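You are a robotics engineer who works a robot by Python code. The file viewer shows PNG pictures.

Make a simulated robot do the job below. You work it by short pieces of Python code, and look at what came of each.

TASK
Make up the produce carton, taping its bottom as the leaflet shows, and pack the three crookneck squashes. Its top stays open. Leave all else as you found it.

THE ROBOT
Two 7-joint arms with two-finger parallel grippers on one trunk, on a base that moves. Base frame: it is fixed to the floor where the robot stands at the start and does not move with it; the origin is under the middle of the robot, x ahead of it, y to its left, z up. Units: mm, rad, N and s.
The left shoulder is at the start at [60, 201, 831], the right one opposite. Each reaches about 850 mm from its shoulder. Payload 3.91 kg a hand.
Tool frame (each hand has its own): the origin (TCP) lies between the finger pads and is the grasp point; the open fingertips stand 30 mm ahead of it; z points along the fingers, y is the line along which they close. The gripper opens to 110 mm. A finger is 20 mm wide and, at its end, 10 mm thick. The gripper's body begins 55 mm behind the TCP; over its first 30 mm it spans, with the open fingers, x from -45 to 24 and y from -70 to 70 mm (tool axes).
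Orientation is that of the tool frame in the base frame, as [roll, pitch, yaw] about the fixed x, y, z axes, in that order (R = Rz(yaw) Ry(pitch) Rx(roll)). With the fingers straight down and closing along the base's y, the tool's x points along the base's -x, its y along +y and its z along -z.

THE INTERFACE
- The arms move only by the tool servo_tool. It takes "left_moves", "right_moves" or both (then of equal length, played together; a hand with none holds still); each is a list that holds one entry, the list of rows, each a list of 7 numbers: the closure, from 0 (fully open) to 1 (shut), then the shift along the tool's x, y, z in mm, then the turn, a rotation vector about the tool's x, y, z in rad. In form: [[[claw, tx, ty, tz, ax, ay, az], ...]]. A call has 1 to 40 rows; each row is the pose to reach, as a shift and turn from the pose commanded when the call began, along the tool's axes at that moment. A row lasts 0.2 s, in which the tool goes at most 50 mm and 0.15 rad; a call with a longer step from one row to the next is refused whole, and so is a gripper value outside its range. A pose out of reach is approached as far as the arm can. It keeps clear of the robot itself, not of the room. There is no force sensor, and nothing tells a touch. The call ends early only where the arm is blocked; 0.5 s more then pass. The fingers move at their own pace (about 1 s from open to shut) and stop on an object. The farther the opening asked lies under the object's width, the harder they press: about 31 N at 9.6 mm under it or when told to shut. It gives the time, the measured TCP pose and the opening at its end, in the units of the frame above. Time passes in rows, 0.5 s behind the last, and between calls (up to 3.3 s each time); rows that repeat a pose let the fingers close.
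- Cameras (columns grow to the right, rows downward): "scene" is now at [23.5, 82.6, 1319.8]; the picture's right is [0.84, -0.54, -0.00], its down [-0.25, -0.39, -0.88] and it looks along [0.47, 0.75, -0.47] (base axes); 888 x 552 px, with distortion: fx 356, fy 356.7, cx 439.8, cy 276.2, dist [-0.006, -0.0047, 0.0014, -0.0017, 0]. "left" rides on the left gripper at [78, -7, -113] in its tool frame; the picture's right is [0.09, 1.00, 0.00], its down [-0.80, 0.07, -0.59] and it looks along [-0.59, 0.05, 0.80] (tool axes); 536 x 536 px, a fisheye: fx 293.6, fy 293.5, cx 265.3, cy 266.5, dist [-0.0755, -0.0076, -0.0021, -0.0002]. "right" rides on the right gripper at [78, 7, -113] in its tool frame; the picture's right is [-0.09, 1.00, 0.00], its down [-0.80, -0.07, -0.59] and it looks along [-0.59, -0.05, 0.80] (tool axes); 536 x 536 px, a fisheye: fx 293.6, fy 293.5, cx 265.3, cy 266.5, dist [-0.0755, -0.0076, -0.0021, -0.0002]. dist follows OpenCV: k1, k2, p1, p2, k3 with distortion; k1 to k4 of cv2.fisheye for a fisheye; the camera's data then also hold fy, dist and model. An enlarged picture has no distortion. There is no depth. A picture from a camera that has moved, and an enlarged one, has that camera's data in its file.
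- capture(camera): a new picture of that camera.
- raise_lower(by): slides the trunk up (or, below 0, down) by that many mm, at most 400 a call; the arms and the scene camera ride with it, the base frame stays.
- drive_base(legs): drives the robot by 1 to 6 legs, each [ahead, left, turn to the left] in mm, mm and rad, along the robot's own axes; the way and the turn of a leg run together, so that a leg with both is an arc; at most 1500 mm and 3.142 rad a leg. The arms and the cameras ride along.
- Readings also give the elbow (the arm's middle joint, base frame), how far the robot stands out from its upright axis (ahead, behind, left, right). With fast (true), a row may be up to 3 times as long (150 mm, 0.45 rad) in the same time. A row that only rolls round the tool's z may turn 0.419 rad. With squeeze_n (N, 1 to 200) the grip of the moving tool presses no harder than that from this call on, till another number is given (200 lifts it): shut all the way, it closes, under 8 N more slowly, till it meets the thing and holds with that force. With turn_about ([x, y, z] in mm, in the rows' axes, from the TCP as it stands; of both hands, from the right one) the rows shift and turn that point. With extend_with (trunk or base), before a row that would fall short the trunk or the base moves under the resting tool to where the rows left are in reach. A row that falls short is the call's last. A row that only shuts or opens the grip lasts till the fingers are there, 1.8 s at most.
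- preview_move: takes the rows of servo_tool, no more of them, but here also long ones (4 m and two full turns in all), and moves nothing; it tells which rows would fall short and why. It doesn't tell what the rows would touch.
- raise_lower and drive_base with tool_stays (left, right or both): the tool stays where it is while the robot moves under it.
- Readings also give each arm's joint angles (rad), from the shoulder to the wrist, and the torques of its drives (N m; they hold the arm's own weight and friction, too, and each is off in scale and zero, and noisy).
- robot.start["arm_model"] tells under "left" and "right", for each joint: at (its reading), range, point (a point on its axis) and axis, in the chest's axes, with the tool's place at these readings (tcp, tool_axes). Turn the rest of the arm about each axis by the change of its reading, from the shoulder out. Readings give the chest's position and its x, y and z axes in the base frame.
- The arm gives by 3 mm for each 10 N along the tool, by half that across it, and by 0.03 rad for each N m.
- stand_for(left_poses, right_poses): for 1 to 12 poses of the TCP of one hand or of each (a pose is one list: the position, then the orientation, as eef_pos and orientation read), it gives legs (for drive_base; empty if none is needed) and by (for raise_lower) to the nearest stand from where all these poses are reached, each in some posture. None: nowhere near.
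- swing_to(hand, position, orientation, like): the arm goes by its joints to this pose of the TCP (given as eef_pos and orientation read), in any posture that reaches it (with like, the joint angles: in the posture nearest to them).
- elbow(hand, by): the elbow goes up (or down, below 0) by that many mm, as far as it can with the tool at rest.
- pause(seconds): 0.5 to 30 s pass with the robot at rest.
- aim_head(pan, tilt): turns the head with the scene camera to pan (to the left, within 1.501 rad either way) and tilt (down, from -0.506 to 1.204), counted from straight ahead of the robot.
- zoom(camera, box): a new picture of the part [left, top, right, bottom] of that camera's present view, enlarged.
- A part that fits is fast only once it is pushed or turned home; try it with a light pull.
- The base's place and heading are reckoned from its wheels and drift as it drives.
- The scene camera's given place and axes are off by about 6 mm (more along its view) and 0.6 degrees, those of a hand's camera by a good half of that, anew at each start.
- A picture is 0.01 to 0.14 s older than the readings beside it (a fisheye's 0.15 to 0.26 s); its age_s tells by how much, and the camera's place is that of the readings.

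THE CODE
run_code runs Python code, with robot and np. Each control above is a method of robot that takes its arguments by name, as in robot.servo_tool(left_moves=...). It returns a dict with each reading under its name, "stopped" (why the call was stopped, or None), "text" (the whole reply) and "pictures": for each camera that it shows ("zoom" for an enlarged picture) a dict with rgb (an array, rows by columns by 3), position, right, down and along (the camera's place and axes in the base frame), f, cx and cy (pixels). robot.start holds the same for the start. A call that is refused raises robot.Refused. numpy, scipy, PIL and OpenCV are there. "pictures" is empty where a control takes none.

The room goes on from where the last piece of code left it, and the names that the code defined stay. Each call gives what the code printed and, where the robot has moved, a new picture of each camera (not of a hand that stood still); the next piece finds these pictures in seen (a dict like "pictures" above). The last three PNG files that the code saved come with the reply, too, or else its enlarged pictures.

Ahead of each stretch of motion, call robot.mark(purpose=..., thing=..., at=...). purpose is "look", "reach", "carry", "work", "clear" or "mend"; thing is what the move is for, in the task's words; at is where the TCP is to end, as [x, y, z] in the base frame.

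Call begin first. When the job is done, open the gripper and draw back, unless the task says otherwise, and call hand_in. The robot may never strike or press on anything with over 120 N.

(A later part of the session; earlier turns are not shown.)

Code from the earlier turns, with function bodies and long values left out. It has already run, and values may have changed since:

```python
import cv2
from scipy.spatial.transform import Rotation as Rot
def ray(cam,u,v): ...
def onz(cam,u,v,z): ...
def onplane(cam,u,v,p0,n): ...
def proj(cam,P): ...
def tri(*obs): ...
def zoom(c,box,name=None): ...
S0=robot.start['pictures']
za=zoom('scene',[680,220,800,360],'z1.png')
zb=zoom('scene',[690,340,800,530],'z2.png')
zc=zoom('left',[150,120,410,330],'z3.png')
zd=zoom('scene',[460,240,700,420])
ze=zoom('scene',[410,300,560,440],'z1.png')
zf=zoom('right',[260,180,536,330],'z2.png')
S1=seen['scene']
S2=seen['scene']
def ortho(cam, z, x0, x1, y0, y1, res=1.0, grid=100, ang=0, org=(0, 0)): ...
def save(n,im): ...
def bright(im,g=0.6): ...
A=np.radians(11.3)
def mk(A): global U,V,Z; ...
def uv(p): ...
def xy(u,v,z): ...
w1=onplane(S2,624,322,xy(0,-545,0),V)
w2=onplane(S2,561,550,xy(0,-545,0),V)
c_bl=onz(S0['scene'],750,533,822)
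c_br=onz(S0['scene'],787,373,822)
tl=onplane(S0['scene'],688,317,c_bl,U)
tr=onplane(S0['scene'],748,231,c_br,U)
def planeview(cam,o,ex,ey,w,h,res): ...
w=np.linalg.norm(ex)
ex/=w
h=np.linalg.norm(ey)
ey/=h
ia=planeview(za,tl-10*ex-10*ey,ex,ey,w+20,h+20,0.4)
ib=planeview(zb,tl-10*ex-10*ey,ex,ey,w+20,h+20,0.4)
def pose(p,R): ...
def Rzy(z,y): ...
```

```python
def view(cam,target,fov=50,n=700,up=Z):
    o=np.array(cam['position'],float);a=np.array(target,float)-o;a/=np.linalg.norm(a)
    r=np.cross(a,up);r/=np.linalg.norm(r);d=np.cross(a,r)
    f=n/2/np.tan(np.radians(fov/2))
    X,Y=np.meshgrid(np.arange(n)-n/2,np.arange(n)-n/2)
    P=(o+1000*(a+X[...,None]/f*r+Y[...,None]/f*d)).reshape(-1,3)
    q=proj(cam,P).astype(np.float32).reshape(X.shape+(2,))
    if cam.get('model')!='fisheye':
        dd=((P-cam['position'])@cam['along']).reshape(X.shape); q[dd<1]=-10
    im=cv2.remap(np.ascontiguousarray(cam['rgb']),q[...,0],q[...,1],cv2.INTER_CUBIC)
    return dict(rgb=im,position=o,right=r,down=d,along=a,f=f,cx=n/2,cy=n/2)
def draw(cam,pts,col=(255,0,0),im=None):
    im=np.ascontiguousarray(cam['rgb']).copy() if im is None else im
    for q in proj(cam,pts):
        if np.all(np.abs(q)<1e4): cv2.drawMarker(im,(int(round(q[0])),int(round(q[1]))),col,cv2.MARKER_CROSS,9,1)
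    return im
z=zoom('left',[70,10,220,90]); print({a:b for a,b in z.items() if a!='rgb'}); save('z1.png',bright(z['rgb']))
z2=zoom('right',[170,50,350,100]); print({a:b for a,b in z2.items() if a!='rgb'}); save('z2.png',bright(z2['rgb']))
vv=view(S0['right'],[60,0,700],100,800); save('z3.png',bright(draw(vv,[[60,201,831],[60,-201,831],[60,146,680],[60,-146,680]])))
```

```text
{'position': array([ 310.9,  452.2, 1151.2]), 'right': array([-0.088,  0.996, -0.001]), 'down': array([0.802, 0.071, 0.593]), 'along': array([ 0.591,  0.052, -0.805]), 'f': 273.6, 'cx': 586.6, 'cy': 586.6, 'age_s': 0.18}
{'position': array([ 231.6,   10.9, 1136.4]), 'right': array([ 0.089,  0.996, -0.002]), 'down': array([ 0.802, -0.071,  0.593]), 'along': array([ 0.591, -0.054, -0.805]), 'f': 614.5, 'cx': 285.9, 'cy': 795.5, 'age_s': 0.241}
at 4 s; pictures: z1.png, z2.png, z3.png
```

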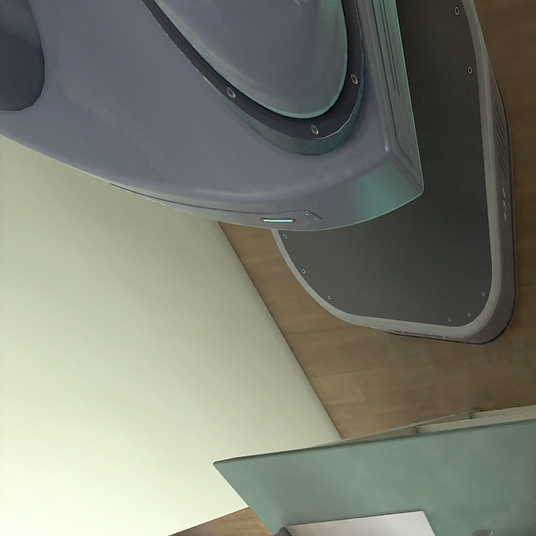

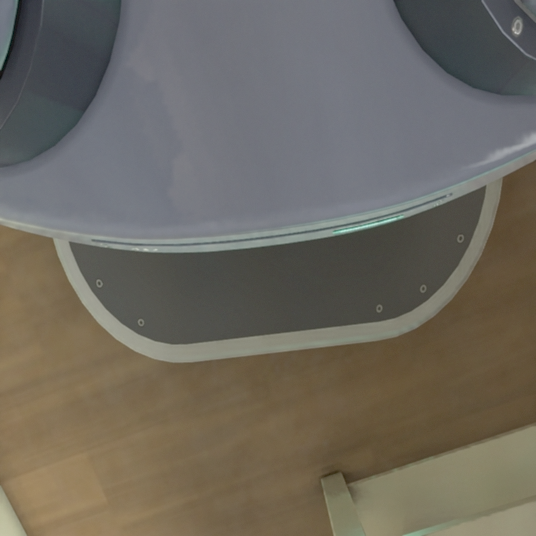

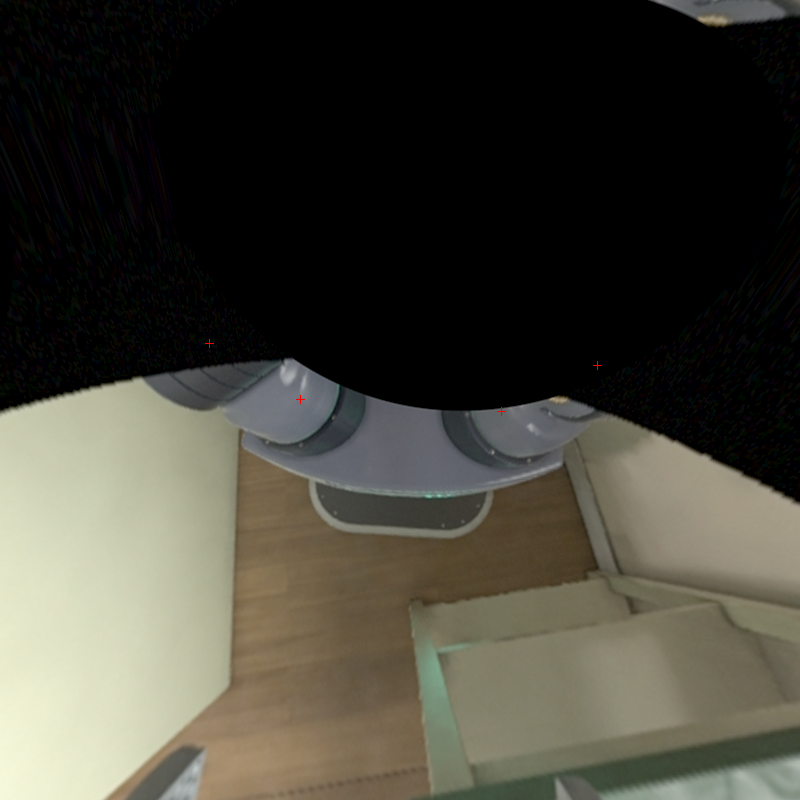

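```python
for a,b in [((450,319),(379,308)),((469,315),(423,288)),((483,294),(460,238)),((329,298),(141,322)),((304,271),(99,283))]:
    print(tri((z,*a),(z2,*b)))
print('led',tri((z,278,220),(z2,368,224)))
zz=235
print([onz(z,*p,zz).round() for p in [(501,200),(501,270),(493,130),(490,310),(440,333)]])
print([onz(z2,*p,zz).round() for p in [(55,240),(502,180),(280,352)]])
for h in (30,60,100,150): print(h,[onz(z,*p,h).round() for p in [(514,200),(516,280),(510,125),(470,343),(420,337)]])
print('leg',onz(z2,322,480,0),uv(onz(z2,322,480,0)),uv(onz(z2,344,474,0)))
z3=zoom('right',[0,0,536,120]); print({a:b for a,b in z3.items() if a!='rgb'}); save('z1.png',bright(draw(z3,[[60,201,831],[60,-201,831],[60,146,680],[60,-146,680],[60,-261,831],[60,261,831]])))
```

```text
(array([211.333, 116.966, 248.964]), [2.2, 2.2])
(array([199.647, 164.794, 253.525]), [3.5, 3.5])
(array([161.74 , 202.332, 253.728]), [3.6, 3.6])
(array([ 199.736, -154.543,  247.716]), [2.4, 2.4])
(array([ 160.578, -194.459,  241.908]), [1.7, 1.7])
led (array([180.206,  65.42 , 620.854]), [3.1, 3.1])
[array([ 24., 251., 235.]), array([121., 242., 235.]), array([-55., 244., 235.]), array([188., 210., 235.]), array([240.,  82., 235.])]
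[array([ 119., -234.,  235.]), array([115., 247., 235.]), array([240.,   2., 235.])]
30 [array([-43., 239.,  30.]), array([ 93., 235.,  30.]), array([-147.,  237.,   30.]), array([239.,  85.,  30.]), array([238., -64.,  30.])]
60 [array([-34., 244.,  60.]), array([ 99., 241.,  60.]), array([-135.,  243.,   60.]), array([241.,  95.,  60.]), array([240., -50.,  60.])]
100 [array([-21., 252., 100.]), array([107., 248., 100.]), array([-118.,  250.,  100.]), array([243., 108., 100.]), array([243., -32., 100.])]
150 [array([ -5., 262., 150.]), array([117., 258., 150.]), array([-98., 260., 150.]), array([247., 125., 150.]), array([246.,  -9., 150.])]
leg [419.997  52.644   0.   ] [422.171 -30.673   0.   ] [423.787   6.542   0.   ]
{'position': array([ 231.6,   10.9, 1136.4]), 'right': array([ 0.089,  0.996, -0.002]), 'down': array([ 0.802, -0.071,  0.593]), 'along': array([ 0.591, -0.054, -0.805]), 'f': 124.9, 'cx': 267.8, 'cy': 267.8, 'age_s': 0.241}
at 4 s; pictures: z1.png
```

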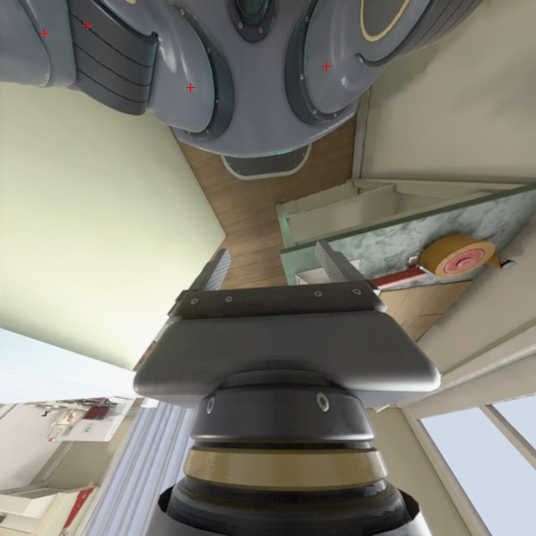

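```python
robot.mark(purpose='look',thing='room between the robot and the counter',at=[309,4,1023])
r=robot.aim_head(pan=-1.5,tilt=1.2); print(r['head pan, tilt'],r['stands out'])
S3=r['pictures']['scene'] if r['pictures'] else robot.capture(camera='scene')['pictures']['scene']
print({a:b for a,b in S3.items() if a!='rgb'})
save('z1.png',bright(draw(S3,[[60,-201,831],[60,-261,831],[-240,-240,250],[0,-240,250],[240,-240,250],[-287,0,250],[-287,0,650],[-287,0,900]])))
```

```text
[-1.501, 1.201] [438.0, 287.0, 529.0, 332.0]
{'position': array([ -24.2,  -56.7, 1262. ]), 'right': array([-0.998, -0.07 ,  0.001]), 'down': array([-0.066,  0.93 , -0.362]), 'along': array([ 0.024, -0.361, -0.932]), 'f': 356.0, 'cx': 439.8, 'cy': 276.2, 'fy': 356.7, 'dist': array([-0.006, -0.005,  0.001, -0.002,  0.   ]), 'model': 'radial', 'age_s': 0.045}
at 5 s; pictures: scene, z1.png
```

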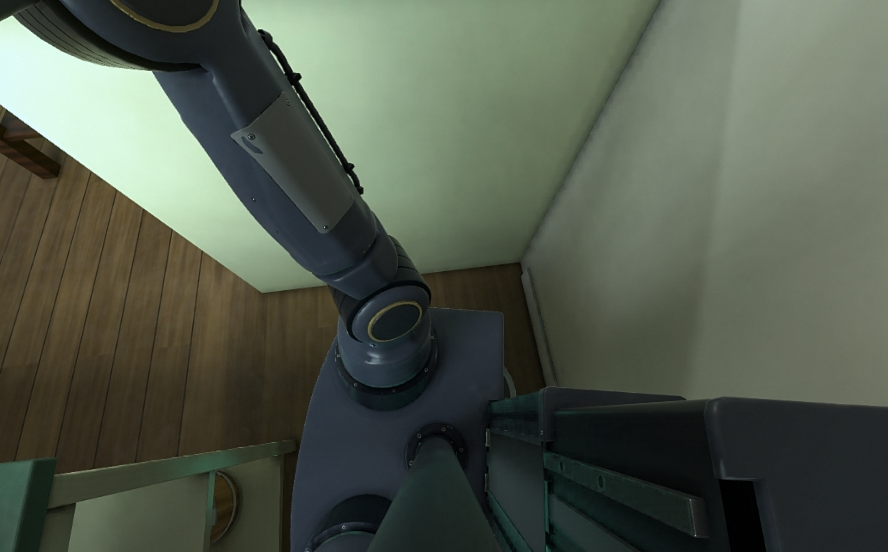

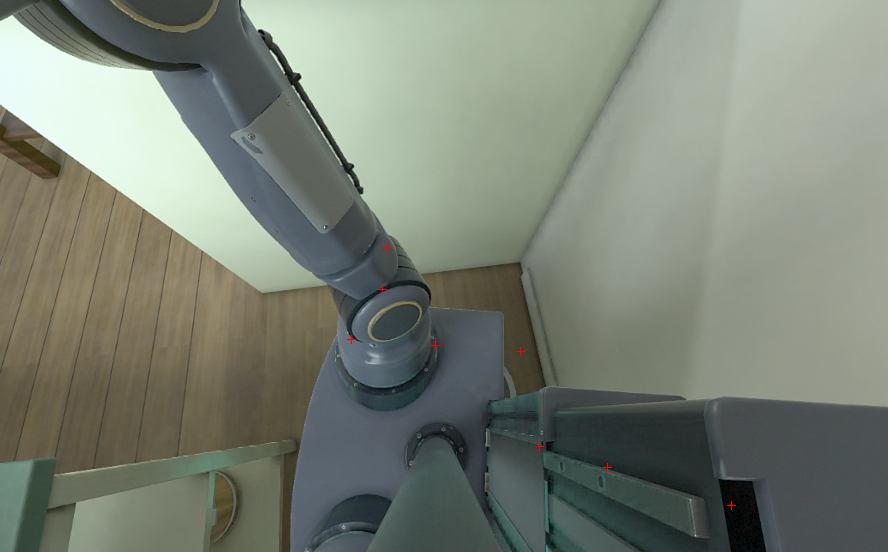

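```python
AM=robot.start['arm_model']
def fk(hand,q,full=False):
    m=AM[hand];R=np.eye(3);t=np.zeros(3);pts=[];axs=[]
    for i in range(7):
        p=np.array(m['point'][i]);a=np.array(m['axis'][i]);a=a/np.linalg.norm(a)
        pts.append(R@p+t);axs.append(R@a)
        Ri=Rot.from_rotvec(a*(q[i]-m['at'][i])).as_matrix()
        t=R@(p-Ri@p)+t;R=R@Ri
    T=np.array(m['tool_axes']).T
    P=R@np.array(m['tcp'])+t
    return (P,R@T,np.array(pts),np.array(axs)) if full else (P,R@T)
ch=np.array(r['chest position']);CA=np.array(r['chest axes']).T
P,Rm,pts,axs=fk('right',r['right_joint angles'],True)
sh=CA@pts[1]+ch;ax2=CA@axs[1];print(sh,ax2,CA@P+ch)
zs=zoom('scene',[300,200,470,420]);
e1=np.cross(ax2,Z);e1/=np.linalg.norm(e1);e2=np.cross(ax2,e1)
im=bright(zs['rgb'])
th=np.linspace(0,2*np.pi,25)[:,None]
for t,rad,col in [(0,50,(255,0,0)),(50,45,(0,255,0)),(-50,45,(255,255,0))]:
    im=draw(zs,sh+t*ax2+rad*(np.cos(th)*e1+np.sin(th)*e2),col,im)
save('z1.png',im); save('z2.png',bright(zs['rgb']))
print([onz(S3,*p,640).round() for p in [(503,312),(435,307),(291,530)]])
print('floor',[uv(onz(S3,*p,0)).round() for p in [(262,292),(400,275),(521,262),(296,441),(296,451)]], uv(onz(S3,55,459,818)))
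```

```text
[  60.2   -200.9    831.085] [-0.527  0.798  0.291] [ 307.466    4.377 1023.006]
[array([-127., -237.,  640.]), array([  -4., -237.,  640.]), array([182., 116., 640.])]
floor [array([ 568., -558.,    0.]), array([  51., -561.,    0.]), array([-418., -556.,    0.]), array([433., -31.,   0.]), array([432.,  -2.,   0.])] [400.206 -58.154 818.   ]
at 5 s; pictures: z1.png, z2.png
```

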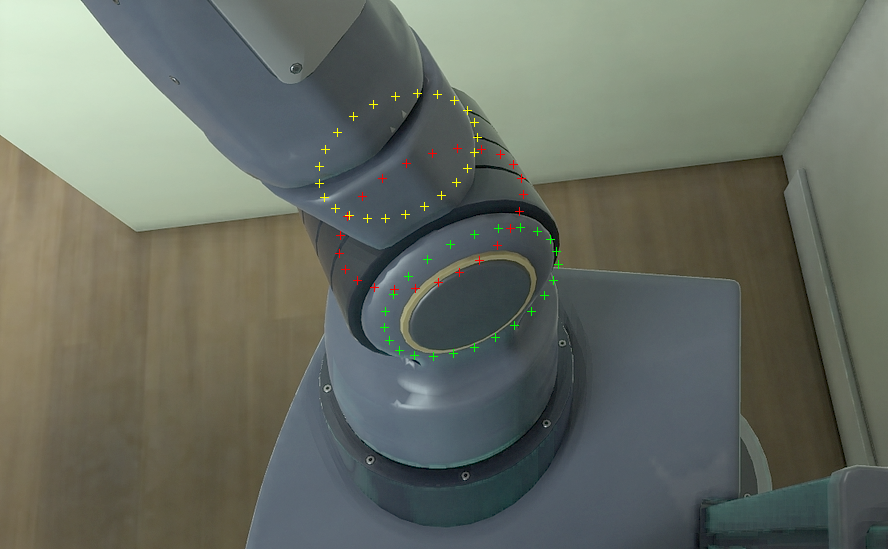

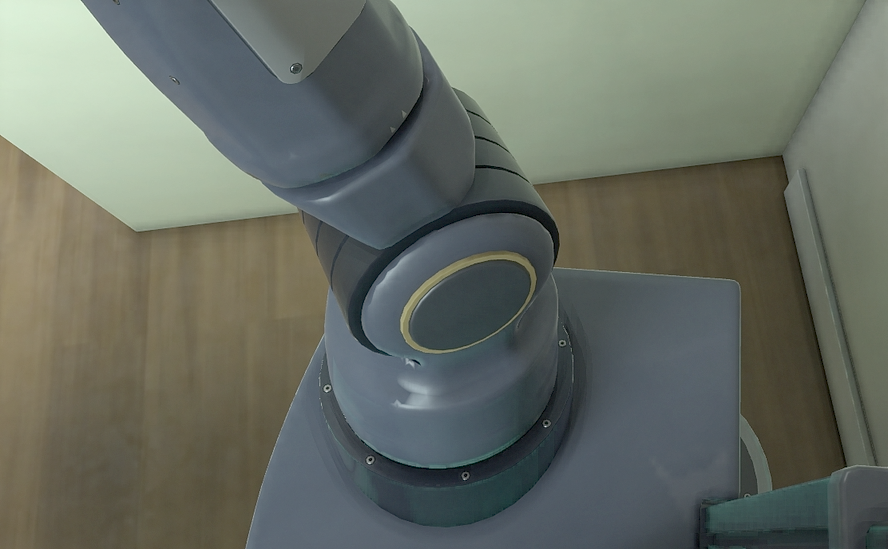

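```python
g1=zoom('scene',[230,260,330,320]);save('z1.png',bright(g1['rgb']))
g2=zoom('scene',[200,420,330,500]);save('z2.png',bright(g2['rgb']))
g3=zoom('right',[160,100,320,260]);save('z3.png',bright(g3['rgb']))
```

```text
at 5 s; pictures: z1.png, z2.png, z3.png
```

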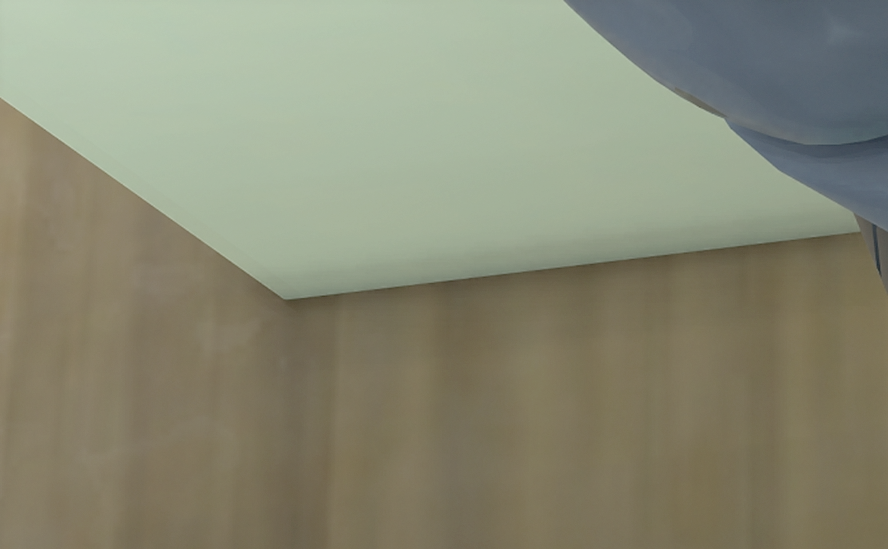

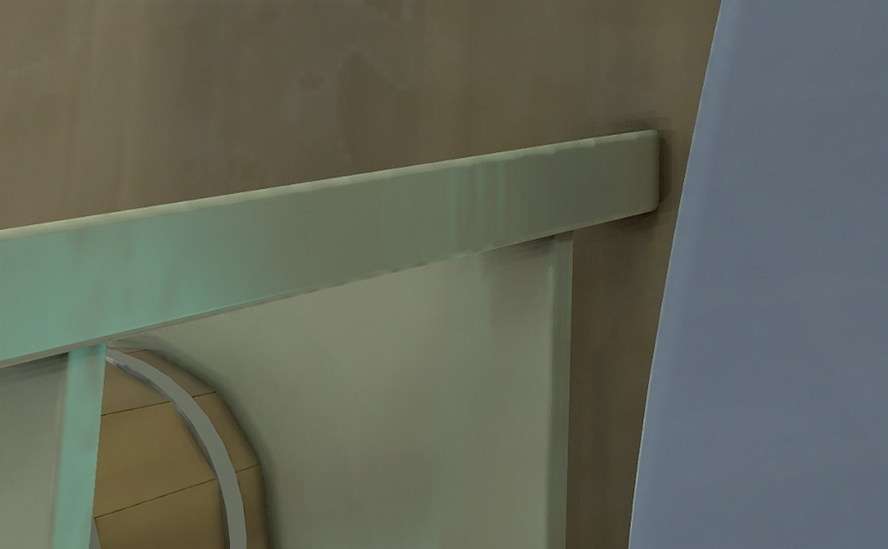

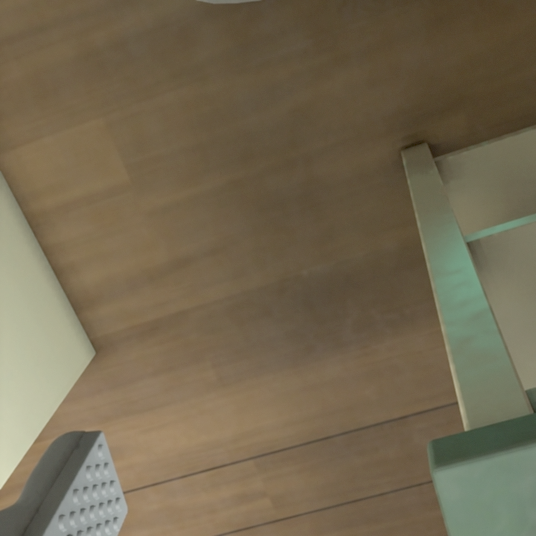

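```python
print('scene: counter',uv(onz(g1,285,299,0)),uv(onz(g1,859,232,0)),'leg',uv(onz(g2,659,129,0)),uv(onz(g2,659,209,0)))
print('right: counter',uv(onz(g3,96,353,0)),uv(onz(g3,0,171,0)),'leg',uv(onz(g3,401,151,0)),uv(onz(g3,427,143,0)))
a=onz(g3,401,151,0)
print('leg top',uv(onplane(g3,464,430,a,U)))
print('table top corner (right cam)',uv(onz(g3,433,470,818)),uv(onz(g3,429,443,793)))
a=onz(g2,659,129,0);print('leg up (scene)',uv(onplane(g2,0,230,a,U)))
print(tri((g1,285,299),(g3,96,353),(S1,442,461)),tri((g2,659,129),(g3,401,151)))
g4=zoom('scene',[0,440,100,520]);save('z1.png',bright(g4['rgb']))
```

```text
scene: counter [ 567.62  -555.016   -0.   ] [ 327.823 -554.777    0.   ] leg [431.62  -37.478   0.   ] [430.998  -2.826   0.   ]
right: counter [ 556.812 -546.957    0.   ] [ 292.264 -549.917    0.   ] leg [419.786 -32.106   0.   ] [420.267   2.774   0.   ]
leg top [419.786 -35.129 783.569]
table top corner (right cam) [417.631 -53.342 818.   ] [416.842 -53.209 793.   ]
leg up (scene) [431.62  -40.01  499.507]
(array([ 635.94 , -414.252,   42.015]), [7.7, 3.6, 7.4]) (array([409.226,  45.915,  57.368]), [2.9, 2.9])
at 5 s; pictures: z1.png
```

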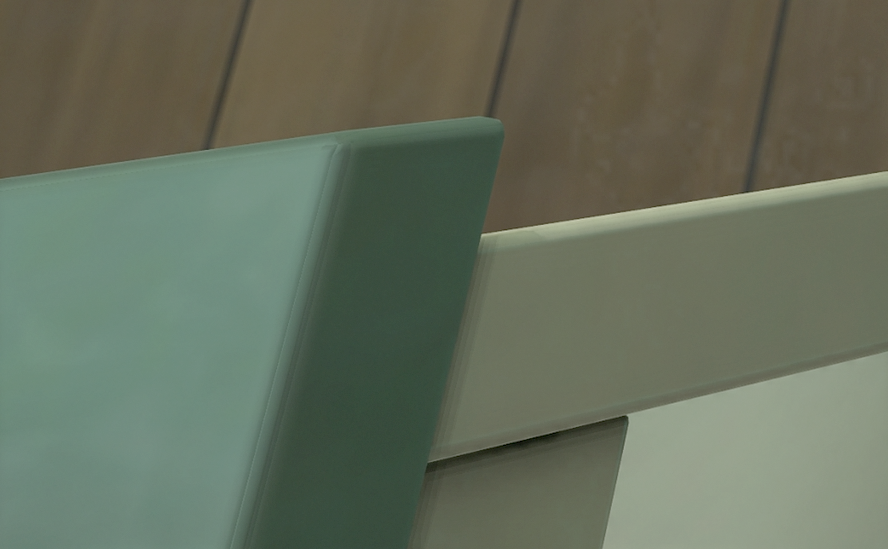

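```python
ST={}
def upd(r):
    for k,v in r.items():
        if k not in('pictures','text'): ST[k]=v
    return r
def base(): return np.array(ST['robot x, y, heading'],float)
def leg_to(x,y,h,b=None):
    b=base() if b is None else b
    d=np.array([x,y])-b[:2];c,s=np.cos(b[2]),np.sin(b[2]);d=np.array([c*d[0]+s*d[1],-s*d[0]+c*d[1]]);t=h-b[2]
    if abs(t)>1e-4:
        M=np.array([[np.sin(t),-(1-np.cos(t))],[1-np.cos(t),np.sin(t)]])/t; d=np.linalg.solve(M,d)
    return [float(d[0]),float(d[1]),float(t)]
def show(r=None):
    b=base();print('t',ST['time_s'],'stopped',ST.get('stopped'),'base',b,'uv',uv([b[0],b[1],0])[:2],'chest',ST['chest position'][2],'out',ST['stands out'])
    for h in('left','right'):
        R=Rot.from_euler('xyz',ST[h+'_orientation']).as_matrix()
        print(' ',h,uv(ST[h+'_eef_pos']).round(1),'z',uv(R[:,2]).round(3),'y',uv(R[:,1]).round(3),'w',ST[h+'_gripper_width'],'elb',uv(ST[h+'_elbow']).round(),'q',np.round(ST[h+'_joint angles'],2))
upd(r)
p=xy(50,-185,0)
robot.mark(purpose='reach',thing='produce carton (way to the table front)',at=list(xy(359,-181,1163)))
upd(robot.raise_lower(by=140))
r=upd(robot.drive_base(legs=[leg_to(p[0],p[1],A)]));show();print(r['text'])
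```

```text
t 9.3 stopped None base [  87.5   -171.6      0.197] uv [  52.179 -185.419] chest 971.6 out [438.0, 287.0, 529.0, 332.0]
  left [ 437.8  274.7 1179.4] z [-0.002 -0.001 -1.   ] y [-0.     1.    -0.001] w 109.9 elb [ 175.  147. 1277.] q [ 0.25  0.2  -0.07  0.89 -0.34  1.93 -0.45]
  right [ 359.9 -179.6 1161.3] z [-0.003 -0.002 -1.   ] y [-0.     1.    -0.002] w 109.6 elb [ 202. -441. 1290.] q [-0.56  0.33  0.52  1.34 -0.34  1.82  1.04]
time_s: 9.3
left_eef_pos: [375.5, 355.2, 1179.4]
left_orientation: [-3.141, -0.002, -2.944]
left_gripper_width: 109.9
left_joint angles: [0.248, 0.195, -0.068, 0.89, -0.34, 1.927, -0.454]
left_joint torques: [-3.22, -9.94, 2.02, -5.36, -0.07, 0.07, -0.06]
left_elbow: [142.3, 178.7, 1277.4]
right_eef_pos: [388.1, -105.6, 1161.3]
right_orientation: [-3.14, -0.003, -2.944]
right_gripper_width: 109.6
right_joint angles: [-0.555, 0.333, 0.515, 1.335, -0.337, 1.819, 1.038]
right_joint torques: [-2.84, -7.36, 2.66, -6.32, 0.04, 0.0, -0.02]
right_elbow: [284.8, -392.9, 1290.1]
trunk travel left (down, up): [-415.0, 175.0]
robot x, y, heading: [87.5, -171.6, 0.197]
stands out: [438.0, 287.0, 529.0, 332.0]
chest position: [85.7, -169.7, 971.6]
chest axes: [[0.9807, 0.1955, -0.0014], [-0.1955, 0.9807, -0.0007], [0.0012, 0.001, 1.0]]
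head pan, tilt: [-1.501, 1.201]
at 9 s; pictures: scene, right, left
```

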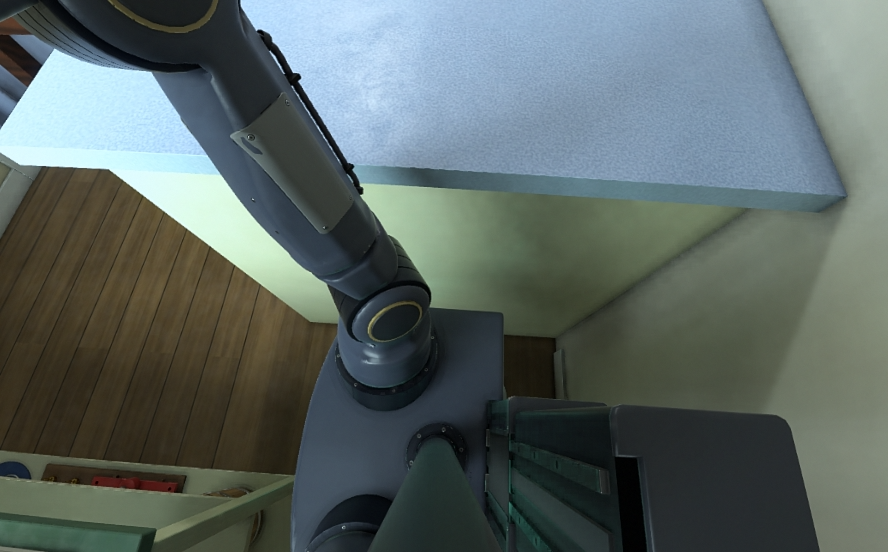

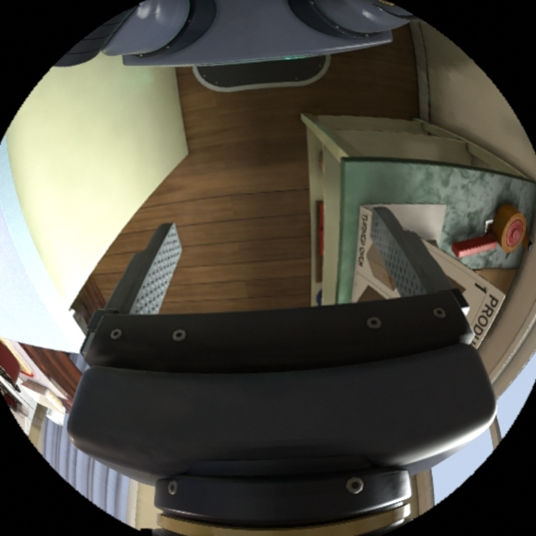

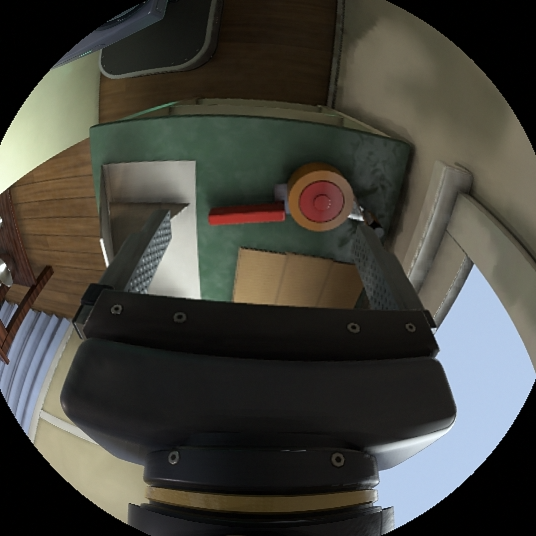

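```python
P4=dict(seen)
S4=P4['scene']
d1=zoom('left',[200,150,400,260]);save('z1.png',bright(d1['rgb'],0.7))
d2=zoom('left',[335,185,395,245]);save('z2.png',bright(d2['rgb'],0.7))
d3=zoom('right',[440,185,536,275]);save('z3.png',bright(d3['rgb'],0.7))
print('top corner at wall',uv(tri((S4,847,197),(S2,660,296))[0]),uv(tri((S4,818,212),(S2,655,317))[0]))
print('top corner end',tri((S4,0,148),(S1,418,180)),uv(tri((S4,0,148),(S1,418,180))[0]))
print('floor',[uv(onz(S4,*p,0)).round() for p in [(310,322),(556,337)]])
for zz in (1045,1078): print(zz,[uv(onz(S4,*p,zz)).round() for p in [(0,148),(847,197),(20,166),(818,212)]])
```

```text
top corner at wall [-413.094 -495.189 1073.745] [-420.197 -500.289 1034.249]
top corner end (array([ 675.922, -379.245, 1060.435]), [3.0, 3.0]) [ 588.507 -504.337 1060.435]
floor [array([ 569., -550.,    0.]), array([-416., -558.,    0.])]
1045 [array([ 608., -516., 1045.]), array([-450., -517., 1045.]), array([ 566., -490., 1045.]), array([-406., -492., 1045.])]
1078 [array([ 555., -490., 1078.]), array([-406., -492., 1078.]), array([ 517., -467., 1078.]), array([-366., -469., 1078.])]
at 9 s; pictures: z1.png, z2.png, z3.png
```

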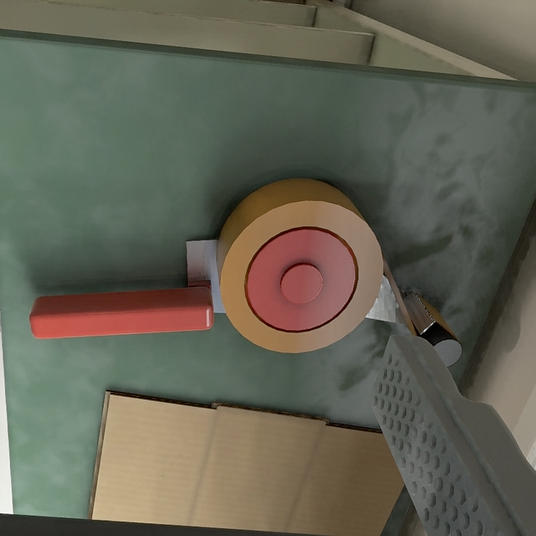

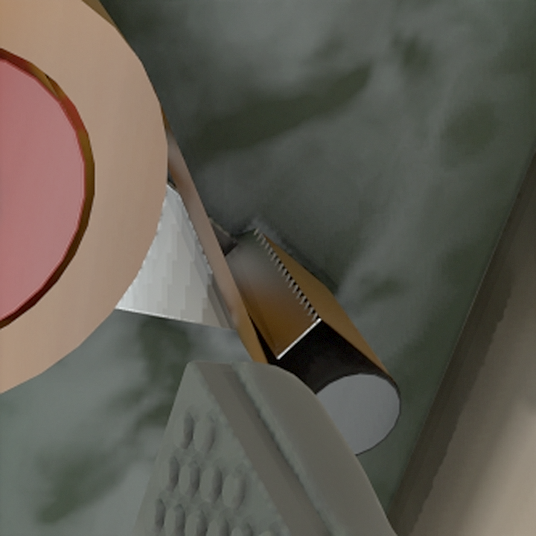

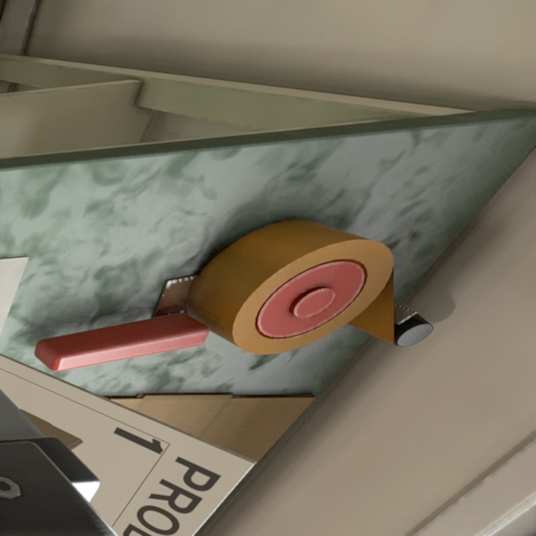

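```python
from scipy.optimize import least_squares
DISP=dict(d1=d1,d2=d2,d3=d3,zc=zc,zd=zd,ze=ze,zf=zf)
def chest(): return np.array(ST['chest position'],float),np.array(ST['chest axes'],float).T
def fkw(hand,q,ch=None):
    c,C=chest() if ch is None else ch
    P,R,pts,axs=fk(hand,q,True); return C@P+c,C@R,pts@C.T+c,axs@C.T
def ik(hand,P,R,q0,ch=None,elb=None,we=0.05,wq=1.0,margin=0.06):
    rg=np.array(AM[hand]['range']);q0=np.clip(np.array(q0,float),rg[:,0]+margin+1e-3,rg[:,1]-margin-1e-3)
    def f(q):
        p,r_,pts,_=fkw(hand,q,ch)
        e=[p-P,200*Rot.from_matrix(r_@R.T).as_rotvec(),wq*(q-q0)]
        if elb is not None: e.append(we*(pts[3]-elb))
        return np.concatenate(e)
    s=least_squares(f,q0,bounds=(rg[:,0]+margin,rg[:,1]-margin),max_nfev=60)
    e=f(s.x);return s.x,np.linalg.norm(e[:3]),np.linalg.norm(e[3:6])/200
I0=(np.zeros(3),np.eye(3))
print(ST['right_joint angles'])
for q in ([0,1.57,0,0.1,0,0,0],[0.2,1.57,0,0.1,0,0,0],[-0.2,1.57,0,0.1,0,0,0],[0,1.57,1.2,1.2,0,0,0]):
    p,R_,pts,axs=fkw('right',q,I0);print(q,pts[3],pts[5],axs[1])
Rt=Rzy([0,0,-1],[0,1,0])
q0=np.array(ST['right_joint angles'])
for tp in ([520,10,-170],[480,30,-150],[560,0,-150],[450,30,-120]):
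  for g in ([0,1.6,1.2,1.2,-1.2,1.5,1],):
    q,e1_,e2_=ik('right',np.array(tp),Rt,g,I0,elb=np.array([395,-180,-15]),we=0.2)
    p,R_,pts,axs=fkw('right',q,I0);print(tp,q,round(e1_,1),round(e2_,3),pts[3].round(),pts[5].round(),axs[1],axs[3])
```

```text
[-0.555, 0.333, 0.515, 1.335, -0.337, 1.819, 1.038]
[0, 1.57, 0, 0.1, 0, 0, 0] [ 396.948 -202.224    0.83 ] [ 707.435 -191.684  -27.812] [-0.     0.939  0.344]
[0.2, 1.57, 0, 0.1, 0, 0, 0] [ 390.236 -265.291  -22.261] [ 694.546 -312.669  -72.108] [0.198 0.92  0.337]
[-0.2, 1.57, 0, 0.1, 0, 0, 0] [ 390.183 -139.156   23.903] [694.471 -70.695  16.452] [-0.199  0.92   0.337]
[0, 1.57, 1.2, 1.2, 0, 0, 0] [ 396.948 -202.311    0.843] [510.094  88.378  -4.821] [-0.     0.939  0.344]
[520, 10, -170] [ 0.192  1.622  1.501  1.319 -1.753  1.825  1.118] 3.3 0.016 [ 390. -257.  -38.] [523.  16.  36.] [0.191 0.922 0.338] [ 0.062 -0.288  0.956]
[480, 30, -150] [ 0.168  1.634  1.551  1.444 -1.734  1.893  1.262] 2.9 0.014 [ 392. -248.  -39.] [482.  35.  56.] [0.167 0.926 0.339] [ 0.064 -0.335  0.94 ]
[560, 0, -150] [ 0.143  1.649  1.633  1.138 -1.866  1.9    0.958] 2.8 0.014 [ 393. -238.  -41.] [563.   4.  56.] [0.142 0.929 0.34 ] [ 0.067 -0.41   0.909]
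[450, 30, -120] [ 0.163  1.596  1.594  1.545 -1.665  1.947  1.368] 2.9 0.01 [ 392. -251.  -26.] [451.  35.  85.] [0.162 0.927 0.339] [ 0.02  -0.368  0.929]
at 9 s; pictures: none, as the robot has not moved
```

```python
tp=np.array([520,45,-150.])
Rt=Rzy([0,0,-1],[0,1,0])
q,e1_,e2_=ik('right',tp,Rt,[-0.08,1.65,1.5,1.3,-1.75,1.85,1.1],I0,elb=np.array([395,-170,-20]),we=0.3,wq=0.05)
p,R_,pts,axs=fkw('right',q,I0);print(q,e1_,e2_,pts[3],pts[5])
qT=q
for s in np.linspace(0,1,9):
    qq=q0+(qT-q0)*s;p,R_,pts,axs=fkw('right',qq);print(round(s,2),'elb',uv(pts[3]).round(),'wr',uv(pts[5]).round(),'tcp',uv(p).round(),uv(R_[:,2]).round(2))
```

```text
[ 0.074  1.665  1.593  1.217 -1.816  1.9    1.121] 4.614300713430347 0.022381710115290342 [ 394.574 -214.8    -37.83 ] [523.921  53.033  56.343]
0.0 elb [ 203. -440. 1292.] wr [ 357. -180. 1368.] tcp [ 357. -180. 1163.] [-0.  0. -1.]
0.12 elb [ 253. -418. 1276.] wr [ 390. -142. 1326.] tcp [ 394. -166. 1123.] [ 0.02 -0.12 -0.99]
0.25 elb [ 302. -401. 1249.] wr [ 421. -114. 1282.] tcp [ 428. -153. 1081.] [ 0.03 -0.19 -0.98]
0.38 elb [ 347. -390. 1212.] wr [ 449.  -96. 1238.] tcp [ 459. -142. 1039.] [ 0.05 -0.22 -0.97]
0.5 elb [ 386. -385. 1167.] wr [ 476.  -87. 1195.] tcp [ 487. -133.  996.] [ 0.05 -0.22 -0.97]
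0.62 elb [ 416. -384. 1114.] wr [ 501.  -87. 1154.] tcp [ 512. -126.  953.] [ 0.05 -0.19 -0.98]
0.75 elb [ 437. -387. 1056.] wr [ 526.  -94. 1113.] tcp [ 534. -123.  911.] [ 0.04 -0.14 -0.99]
0.88 elb [ 447. -393.  995.] wr [ 551. -109. 1072.] tcp [ 555. -126.  867.] [ 0.02 -0.08 -1.  ]
1.0 elb [ 445. -398.  933.] wr [ 575. -130. 1027.] tcp [ 573. -135.  822.] [-0.01 -0.02 -1.  ]
at 9 s; pictures: none, as the robot has not moved
```

```python
def f(x):
    q=np.r_[-0.06,1.72,x];p,R_,pts,_=fkw('right',q,I0)
    return np.r_[p[1]-5,100*Rot.from_matrix(R_@Rt.T).as_rotvec(),0.2*(pts[5][2]-15)]
s=least_squares(f,[1.55,1.0,-1.8,1.8,1.0],bounds=([-2.5,0.1,-2.8,-1.92,-2.9],[2.5,2.6,2.8,1.92,2.9]));qT=np.r_[-0.06,1.72,s.x];print(qT,s.fun)
p,R_,pts,axs=fkw('right',qT,I0);print(p,pts[3],pts[5],axs[3])
for s in np.linspace(0,1,9):
    qq=q0+(qT-q0)*s;p,R_,pts,axs=fkw('right',qq);print(round(s,2),'elb',uv(pts[3]).round(),'wr',uv(pts[5]).round(),'tcp',uv(p).round(),uv(R_[:,2]).round(2))
```

```text
[-0.06   1.72   1.763  0.564 -2.101  1.747  0.591] [-0. -0. -0. -0. -0.]
[ 647.706    5.    -190.001] [ 392.662 -166.154  -39.744] [647.715   4.973  15.   ] [ 0.156 -0.504  0.849]
0.0 elb [ 203. -440. 1292.] wr [ 357. -180. 1368.] tcp [ 357. -180. 1163.] [-0.  0. -1.]
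0.12 elb [ 254. -414. 1276.] wr [ 389. -143. 1351.] tcp [ 406. -151. 1146.] [ 0.08 -0.04 -1.  ]
0.25 elb [ 303. -392. 1249.] wr [ 425. -117. 1329.] tcp [ 456. -125. 1126.] [ 0.15 -0.04 -0.99]
0.38 elb [ 347. -375. 1212.] wr [ 468. -102. 1301.] tcp [ 506. -104. 1100.] [ 0.19 -0.01 -0.98]
0.5 elb [ 385. -363. 1166.] wr [ 516.  -98. 1266.] tcp [ 558.  -94. 1066.] [ 0.2   0.02 -0.98]
0.62 elb [ 415. -356. 1113.] wr [ 568. -106. 1220.] tcp [ 608.  -96. 1019.] [ 0.19  0.05 -0.98]
0.75 elb [ 436. -351. 1055.] wr [ 620. -123. 1159.] tcp [ 654. -112.  957.] [ 0.16  0.05 -0.99]
0.88 elb [ 445. -350.  994.] wr [ 666. -148. 1081.] tcp [ 686. -140.  877.] [ 0.1   0.04 -0.99]
1.0 elb [ 443. -350.  931.] wr [ 699. -179.  986.] tcp [ 698. -179.  781.] [-0. -0. -1.]
at 9 s; pictures: none, as the robot has not moved
```

```python
def f(x):
    q=np.r_[-0.06,1.72,x];p,R_,pts,_=fkw('right',q,I0)
    return np.r_[p[1]+15,100*Rot.from_matrix(R_@Rt.T).as_rotvec(),0.2*(pts[5][2]-15)]
s=least_squares(f,qT[2:],bounds=([-2.5,0.1,-2.8,-1.92,-2.9],[2.5,2.6,2.8,1.92,2.9]));qT=np.r_[-0.06,1.72,s.x];print(qT)
def eul(R): return [float(a) for a in Rot.from_matrix(R).as_euler('xyz')]
def fl(p): return [float(a) for a in p]
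def swing(hand,P,R,like=None):
    kw=dict(hand=hand,position=fl(P),orientation=eul(R))
    if like is not None: kw['like']=fl(like)
    return upd(robot.swing_to(**kw))
p,R_,pts,axs=fkw('right',qT)
robot.mark(purpose='reach',thing='produce carton (tuck the arm for the narrow way)',at=fl(p))
r=swing('right',p,R_,qT);show()
```

```text
[-0.06   1.72   1.843  0.501 -2.184  1.747  0.514]
t 13.5 stopped None base [  87.4   -171.5      0.197] uv [  52.101 -185.301] chest 971.5 out [712.0, 287.0, 529.0, 287.0]
  left [ 437.7  275.2 1179.5] z [-0.002 -0.001 -1.   ] y [-0.     1.    -0.001] w 109.9 elb [ 172.  146. 1280.] q [ 0.25  0.19 -0.07  0.89 -0.34  1.92 -0.45]
  right [ 711.  -199.5  780.2] z [-0.003 -0.004 -1.   ] y [-0.     1.    -0.004] w 109.6 elb [ 445. -361.  940.] q [-0.04  1.68  1.68  0.54 -2.02  1.72  0.55]
at 13 s; pictures: scene, right
```

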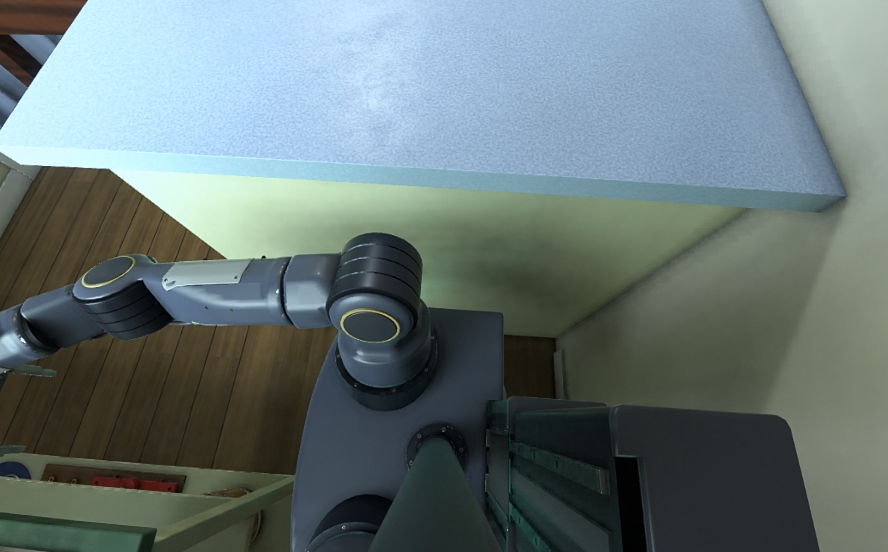

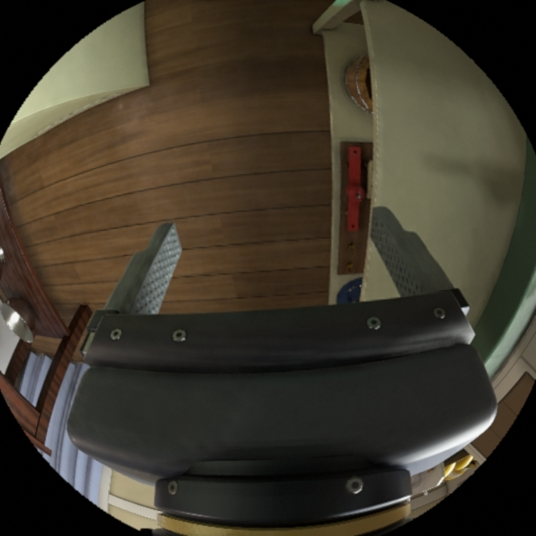

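```python
S5=seen['scene'];R5=seen['right']
b=base();B=np.array([b[0],b[1],0])
def rob(p): 
    b=base();c,s=np.cos(b[2]),np.sin(b[2]);d=np.array(p)-[b[0],b[1],0];return np.array([c*d[0]+s*d[1],-s*d[0]+c*d[1],d[2]])
# column top corner seen from two trunk heights (robot frame)
def inrob(cam,b):
    c,s=np.cos(b[2]),np.sin(b[2]);M=np.array([[c,s,0],[-s,c,0],[0,0,1]]);o=dict(cam)
    o['position']=M@(cam['position']-[b[0],b[1],0])
    for k in('right','down','along'):o[k]=M@cam[k]
    return o
S3r=inrob(S3,[1.1,-0.8,0]);S5r=inrob(S5,b)
p,e=tri((S3r,708,400),(S5r,614,406));print('column front top corner',p,e)
print('column rear',onz(S5r,790,418,p[2]),onz(S5r,812,550,p[2]))
zs=zoom('scene',[320,220,440,350]);zsr=inrob(zs,b)
P,Rm,pts,axs=fkw('right',ST['right_joint angles']);sh=pts[1];ax2=axs[1]
e1=np.cross(ax2,Z);e1/=np.linalg.norm(e1);e2=np.cross(ax2,e1)
im=bright(zs['rgb'])
for t,rad,col in [(-42,55,(255,0,0)),(42,55,(0,255,0)),(58,33,(255,255,0))]:
    im=draw(zs,sh+t*ax2+rad*(np.cos(th)*e1+np.sin(th)*e2),col,im)
save('z1.png',im)
```

```text
column front top corner [-205.737  -76.504 1010.304] [0.9, 0.9]
column rear [-390.041  -75.698 1010.304] [-381.056   40.322 1010.304]
at 13 s; pictures: z1.png
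```

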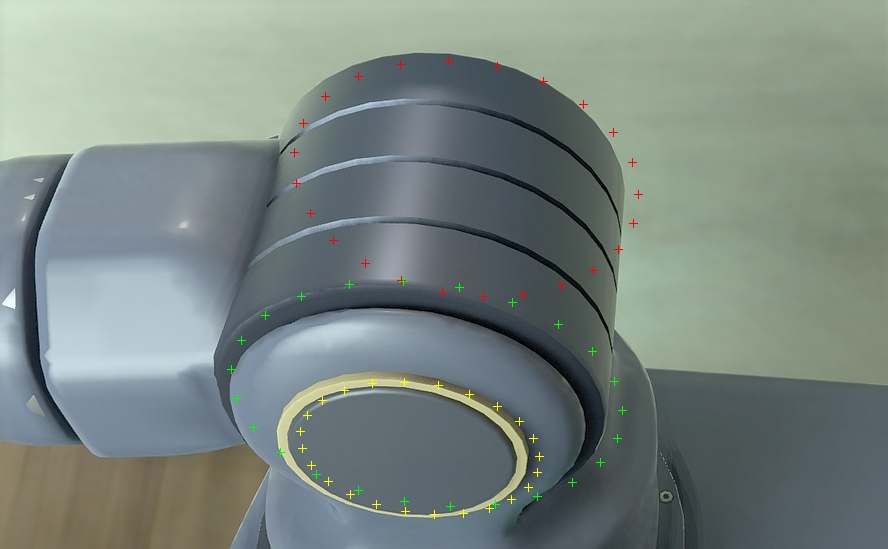

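```python
def edgefit(cam,pts,z,w=6,b=None):
    # refine a straight edge between two picture points; return points on plane z
    g=cv2.GaussianBlur(cam['rgb'].astype(np.float32),(0,0),1.0)
    p0,p1=np.array(pts,float);d=(p1-p0)/np.linalg.norm(p1-p0);n=np.array([-d[1],d[0]]);out=[]
    for s in np.linspace(0,1,25):
        c=p0+(p1-p0)*s;t=np.arange(-w,w+.01,0.25);q=(c+t[:,None]*n).astype(np.float32)
        v=cv2.remap(g,q[:,0][None],q[:,1][None],cv2.INTER_CUBIC)[0]
        gr=np.linalg.norm(v[4:]-v[:-4],axis=1);k=gr.argmax()+2
        out.append(onz(cam,*q[k],z))
    return np.array(out)
R4=inrob(P4['right'],[87.5,-171.6,0.197]);R5r=inrob(R5,b);L4=inrob(P4['left'],[87.5,-171.6,0.197])
save('z1.png',bright(np.vstack([ortho(R4,0,200,900,-450,300,1.4,50),]),0.6))
save('z2.png',bright(np.hstack([ortho(R4,250,50,300,-300,300,1.2,50),ortho(L4,250,50,300,-300,300,1.2,50)]),0.6))
k1=zoom('right',[110,10,380,130]);save('z3.png',bright(k1['rgb']));print({a:b for a,b in k1.items() if a!='rgb'})
```

```text
{'position': array([657.9, -63.6, 894.2]), 'right': array([-0.109,  0.994, -0.001]), 'down': array([0.801, 0.088, 0.592]), 'along': array([ 0.589,  0.063, -0.806]), 'f': 186.5, 'cx': 399.6, 'cy': 399.6, 'age_s': 0.243}
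at 13 s; pictures: z1.png, z2.png, z3.png
```

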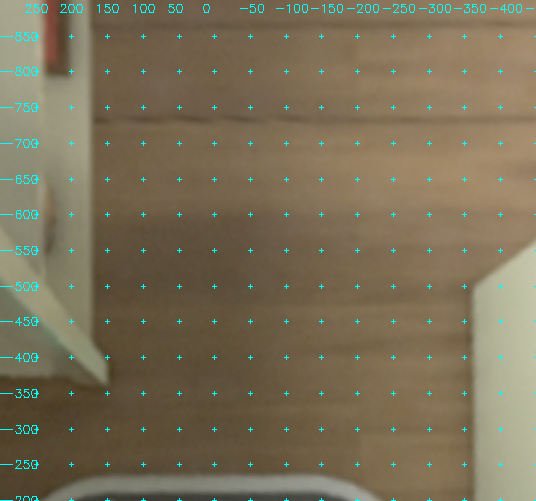

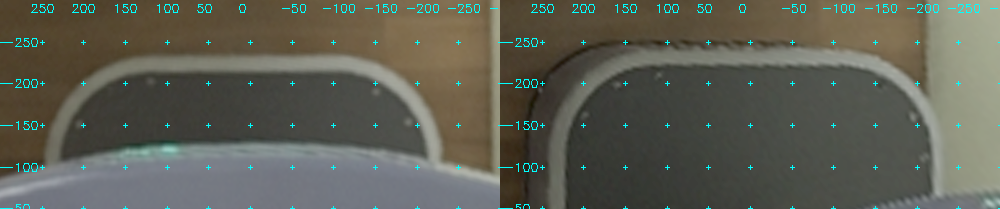

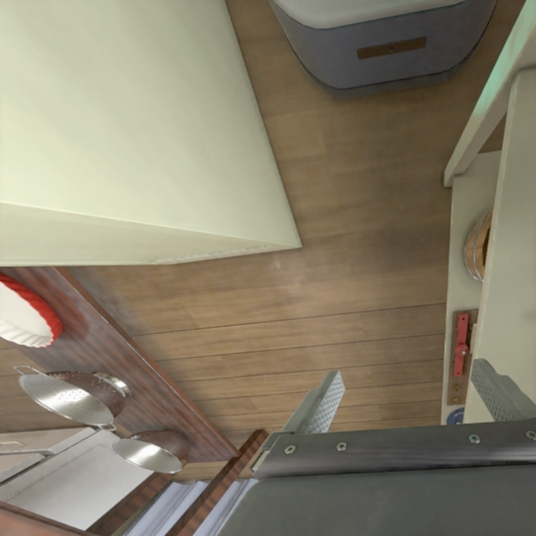

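```python
t0=ST['time_s']
robot.mark(purpose='reach',thing='produce carton (line up with the narrow way)',at=fl(xy(711,-290,780)))
r=upd(robot.drive_base(legs=[[0,-90,0]]));show();print(r['text'][-300:])
```

```text
t 18.0 stopped stopped in leg 1: the robot was blocked (the scanner: something stands in the base's way); the commanded pose is now the measured one base [ 105.2   -251.9      0.197] uv [  53.802 -267.63 ] chest 971.3 out [712.0, 287.0, 529.0, 287.0]
  left [ 438.3  195.2 1180.6] z [-0.002 -0.001 -1.   ] y [-0.     1.    -0.001] w 109.9 elb [ 175.   64. 1278.] q [ 0.25  0.19 -0.07  0.89 -0.34  1.92 -0.45]
  right [ 711.9 -278.4  780.3] z [-0.003 -0.004 -1.   ] y [-0.001  1.    -0.004] w 109.6 elb [ 450. -442.  941.] q [-0.04  1.68  1.68  0.54 -2.02  1.72  0.55]
87.0]
chest position: [104.8, -248.1, 971.3]
chest axes: [[0.9804, 0.1968, -0.0023], [-0.1968, 0.9804, -0.001], [0.0021, 0.0014, 1.0]]
head pan, tilt: [-1.501, 1.201]
stopped in leg 1: the robot was blocked (the scanner: something stands in the base's way); the commanded pose is now the measured one
at 18 s; pictures: scene, right, left
```

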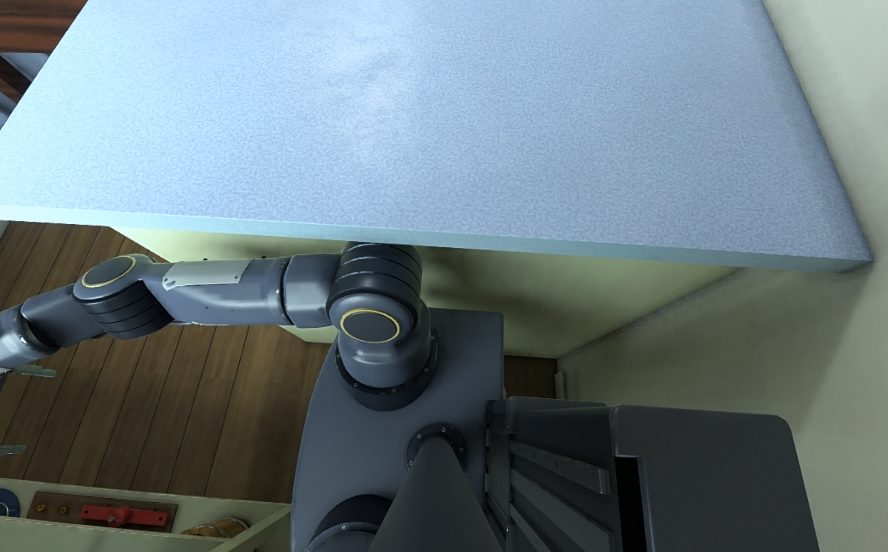

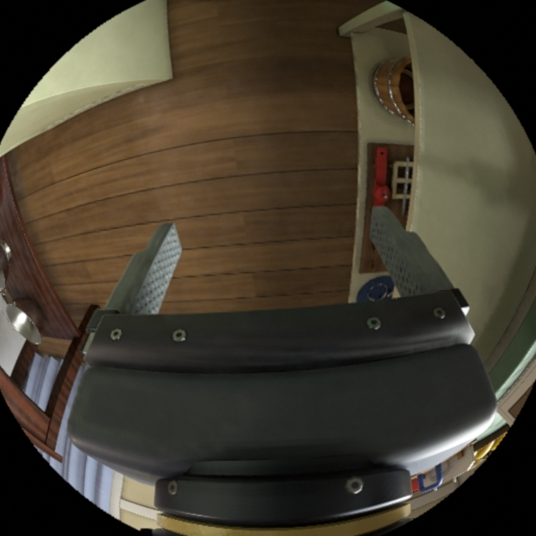

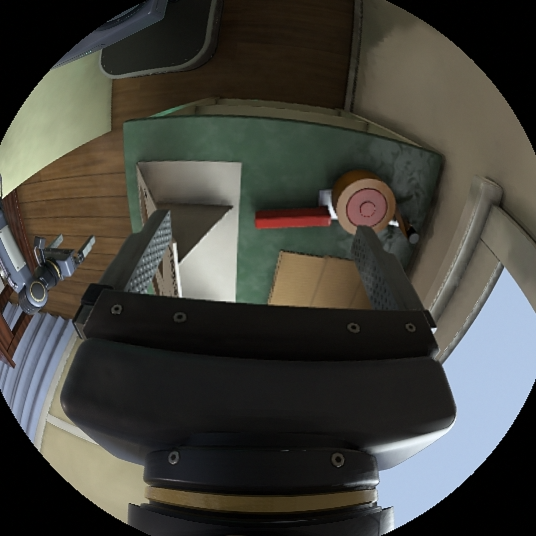

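```python
P6=dict(seen);b6=base()
robot.mark(purpose='look',thing='another way to the table front',at=fl(ST['right_eef_pos']))
r=upd(robot.aim_head(pan=1.5,tilt=0.6))
```

```text
at 21 s; pictures: scene
```

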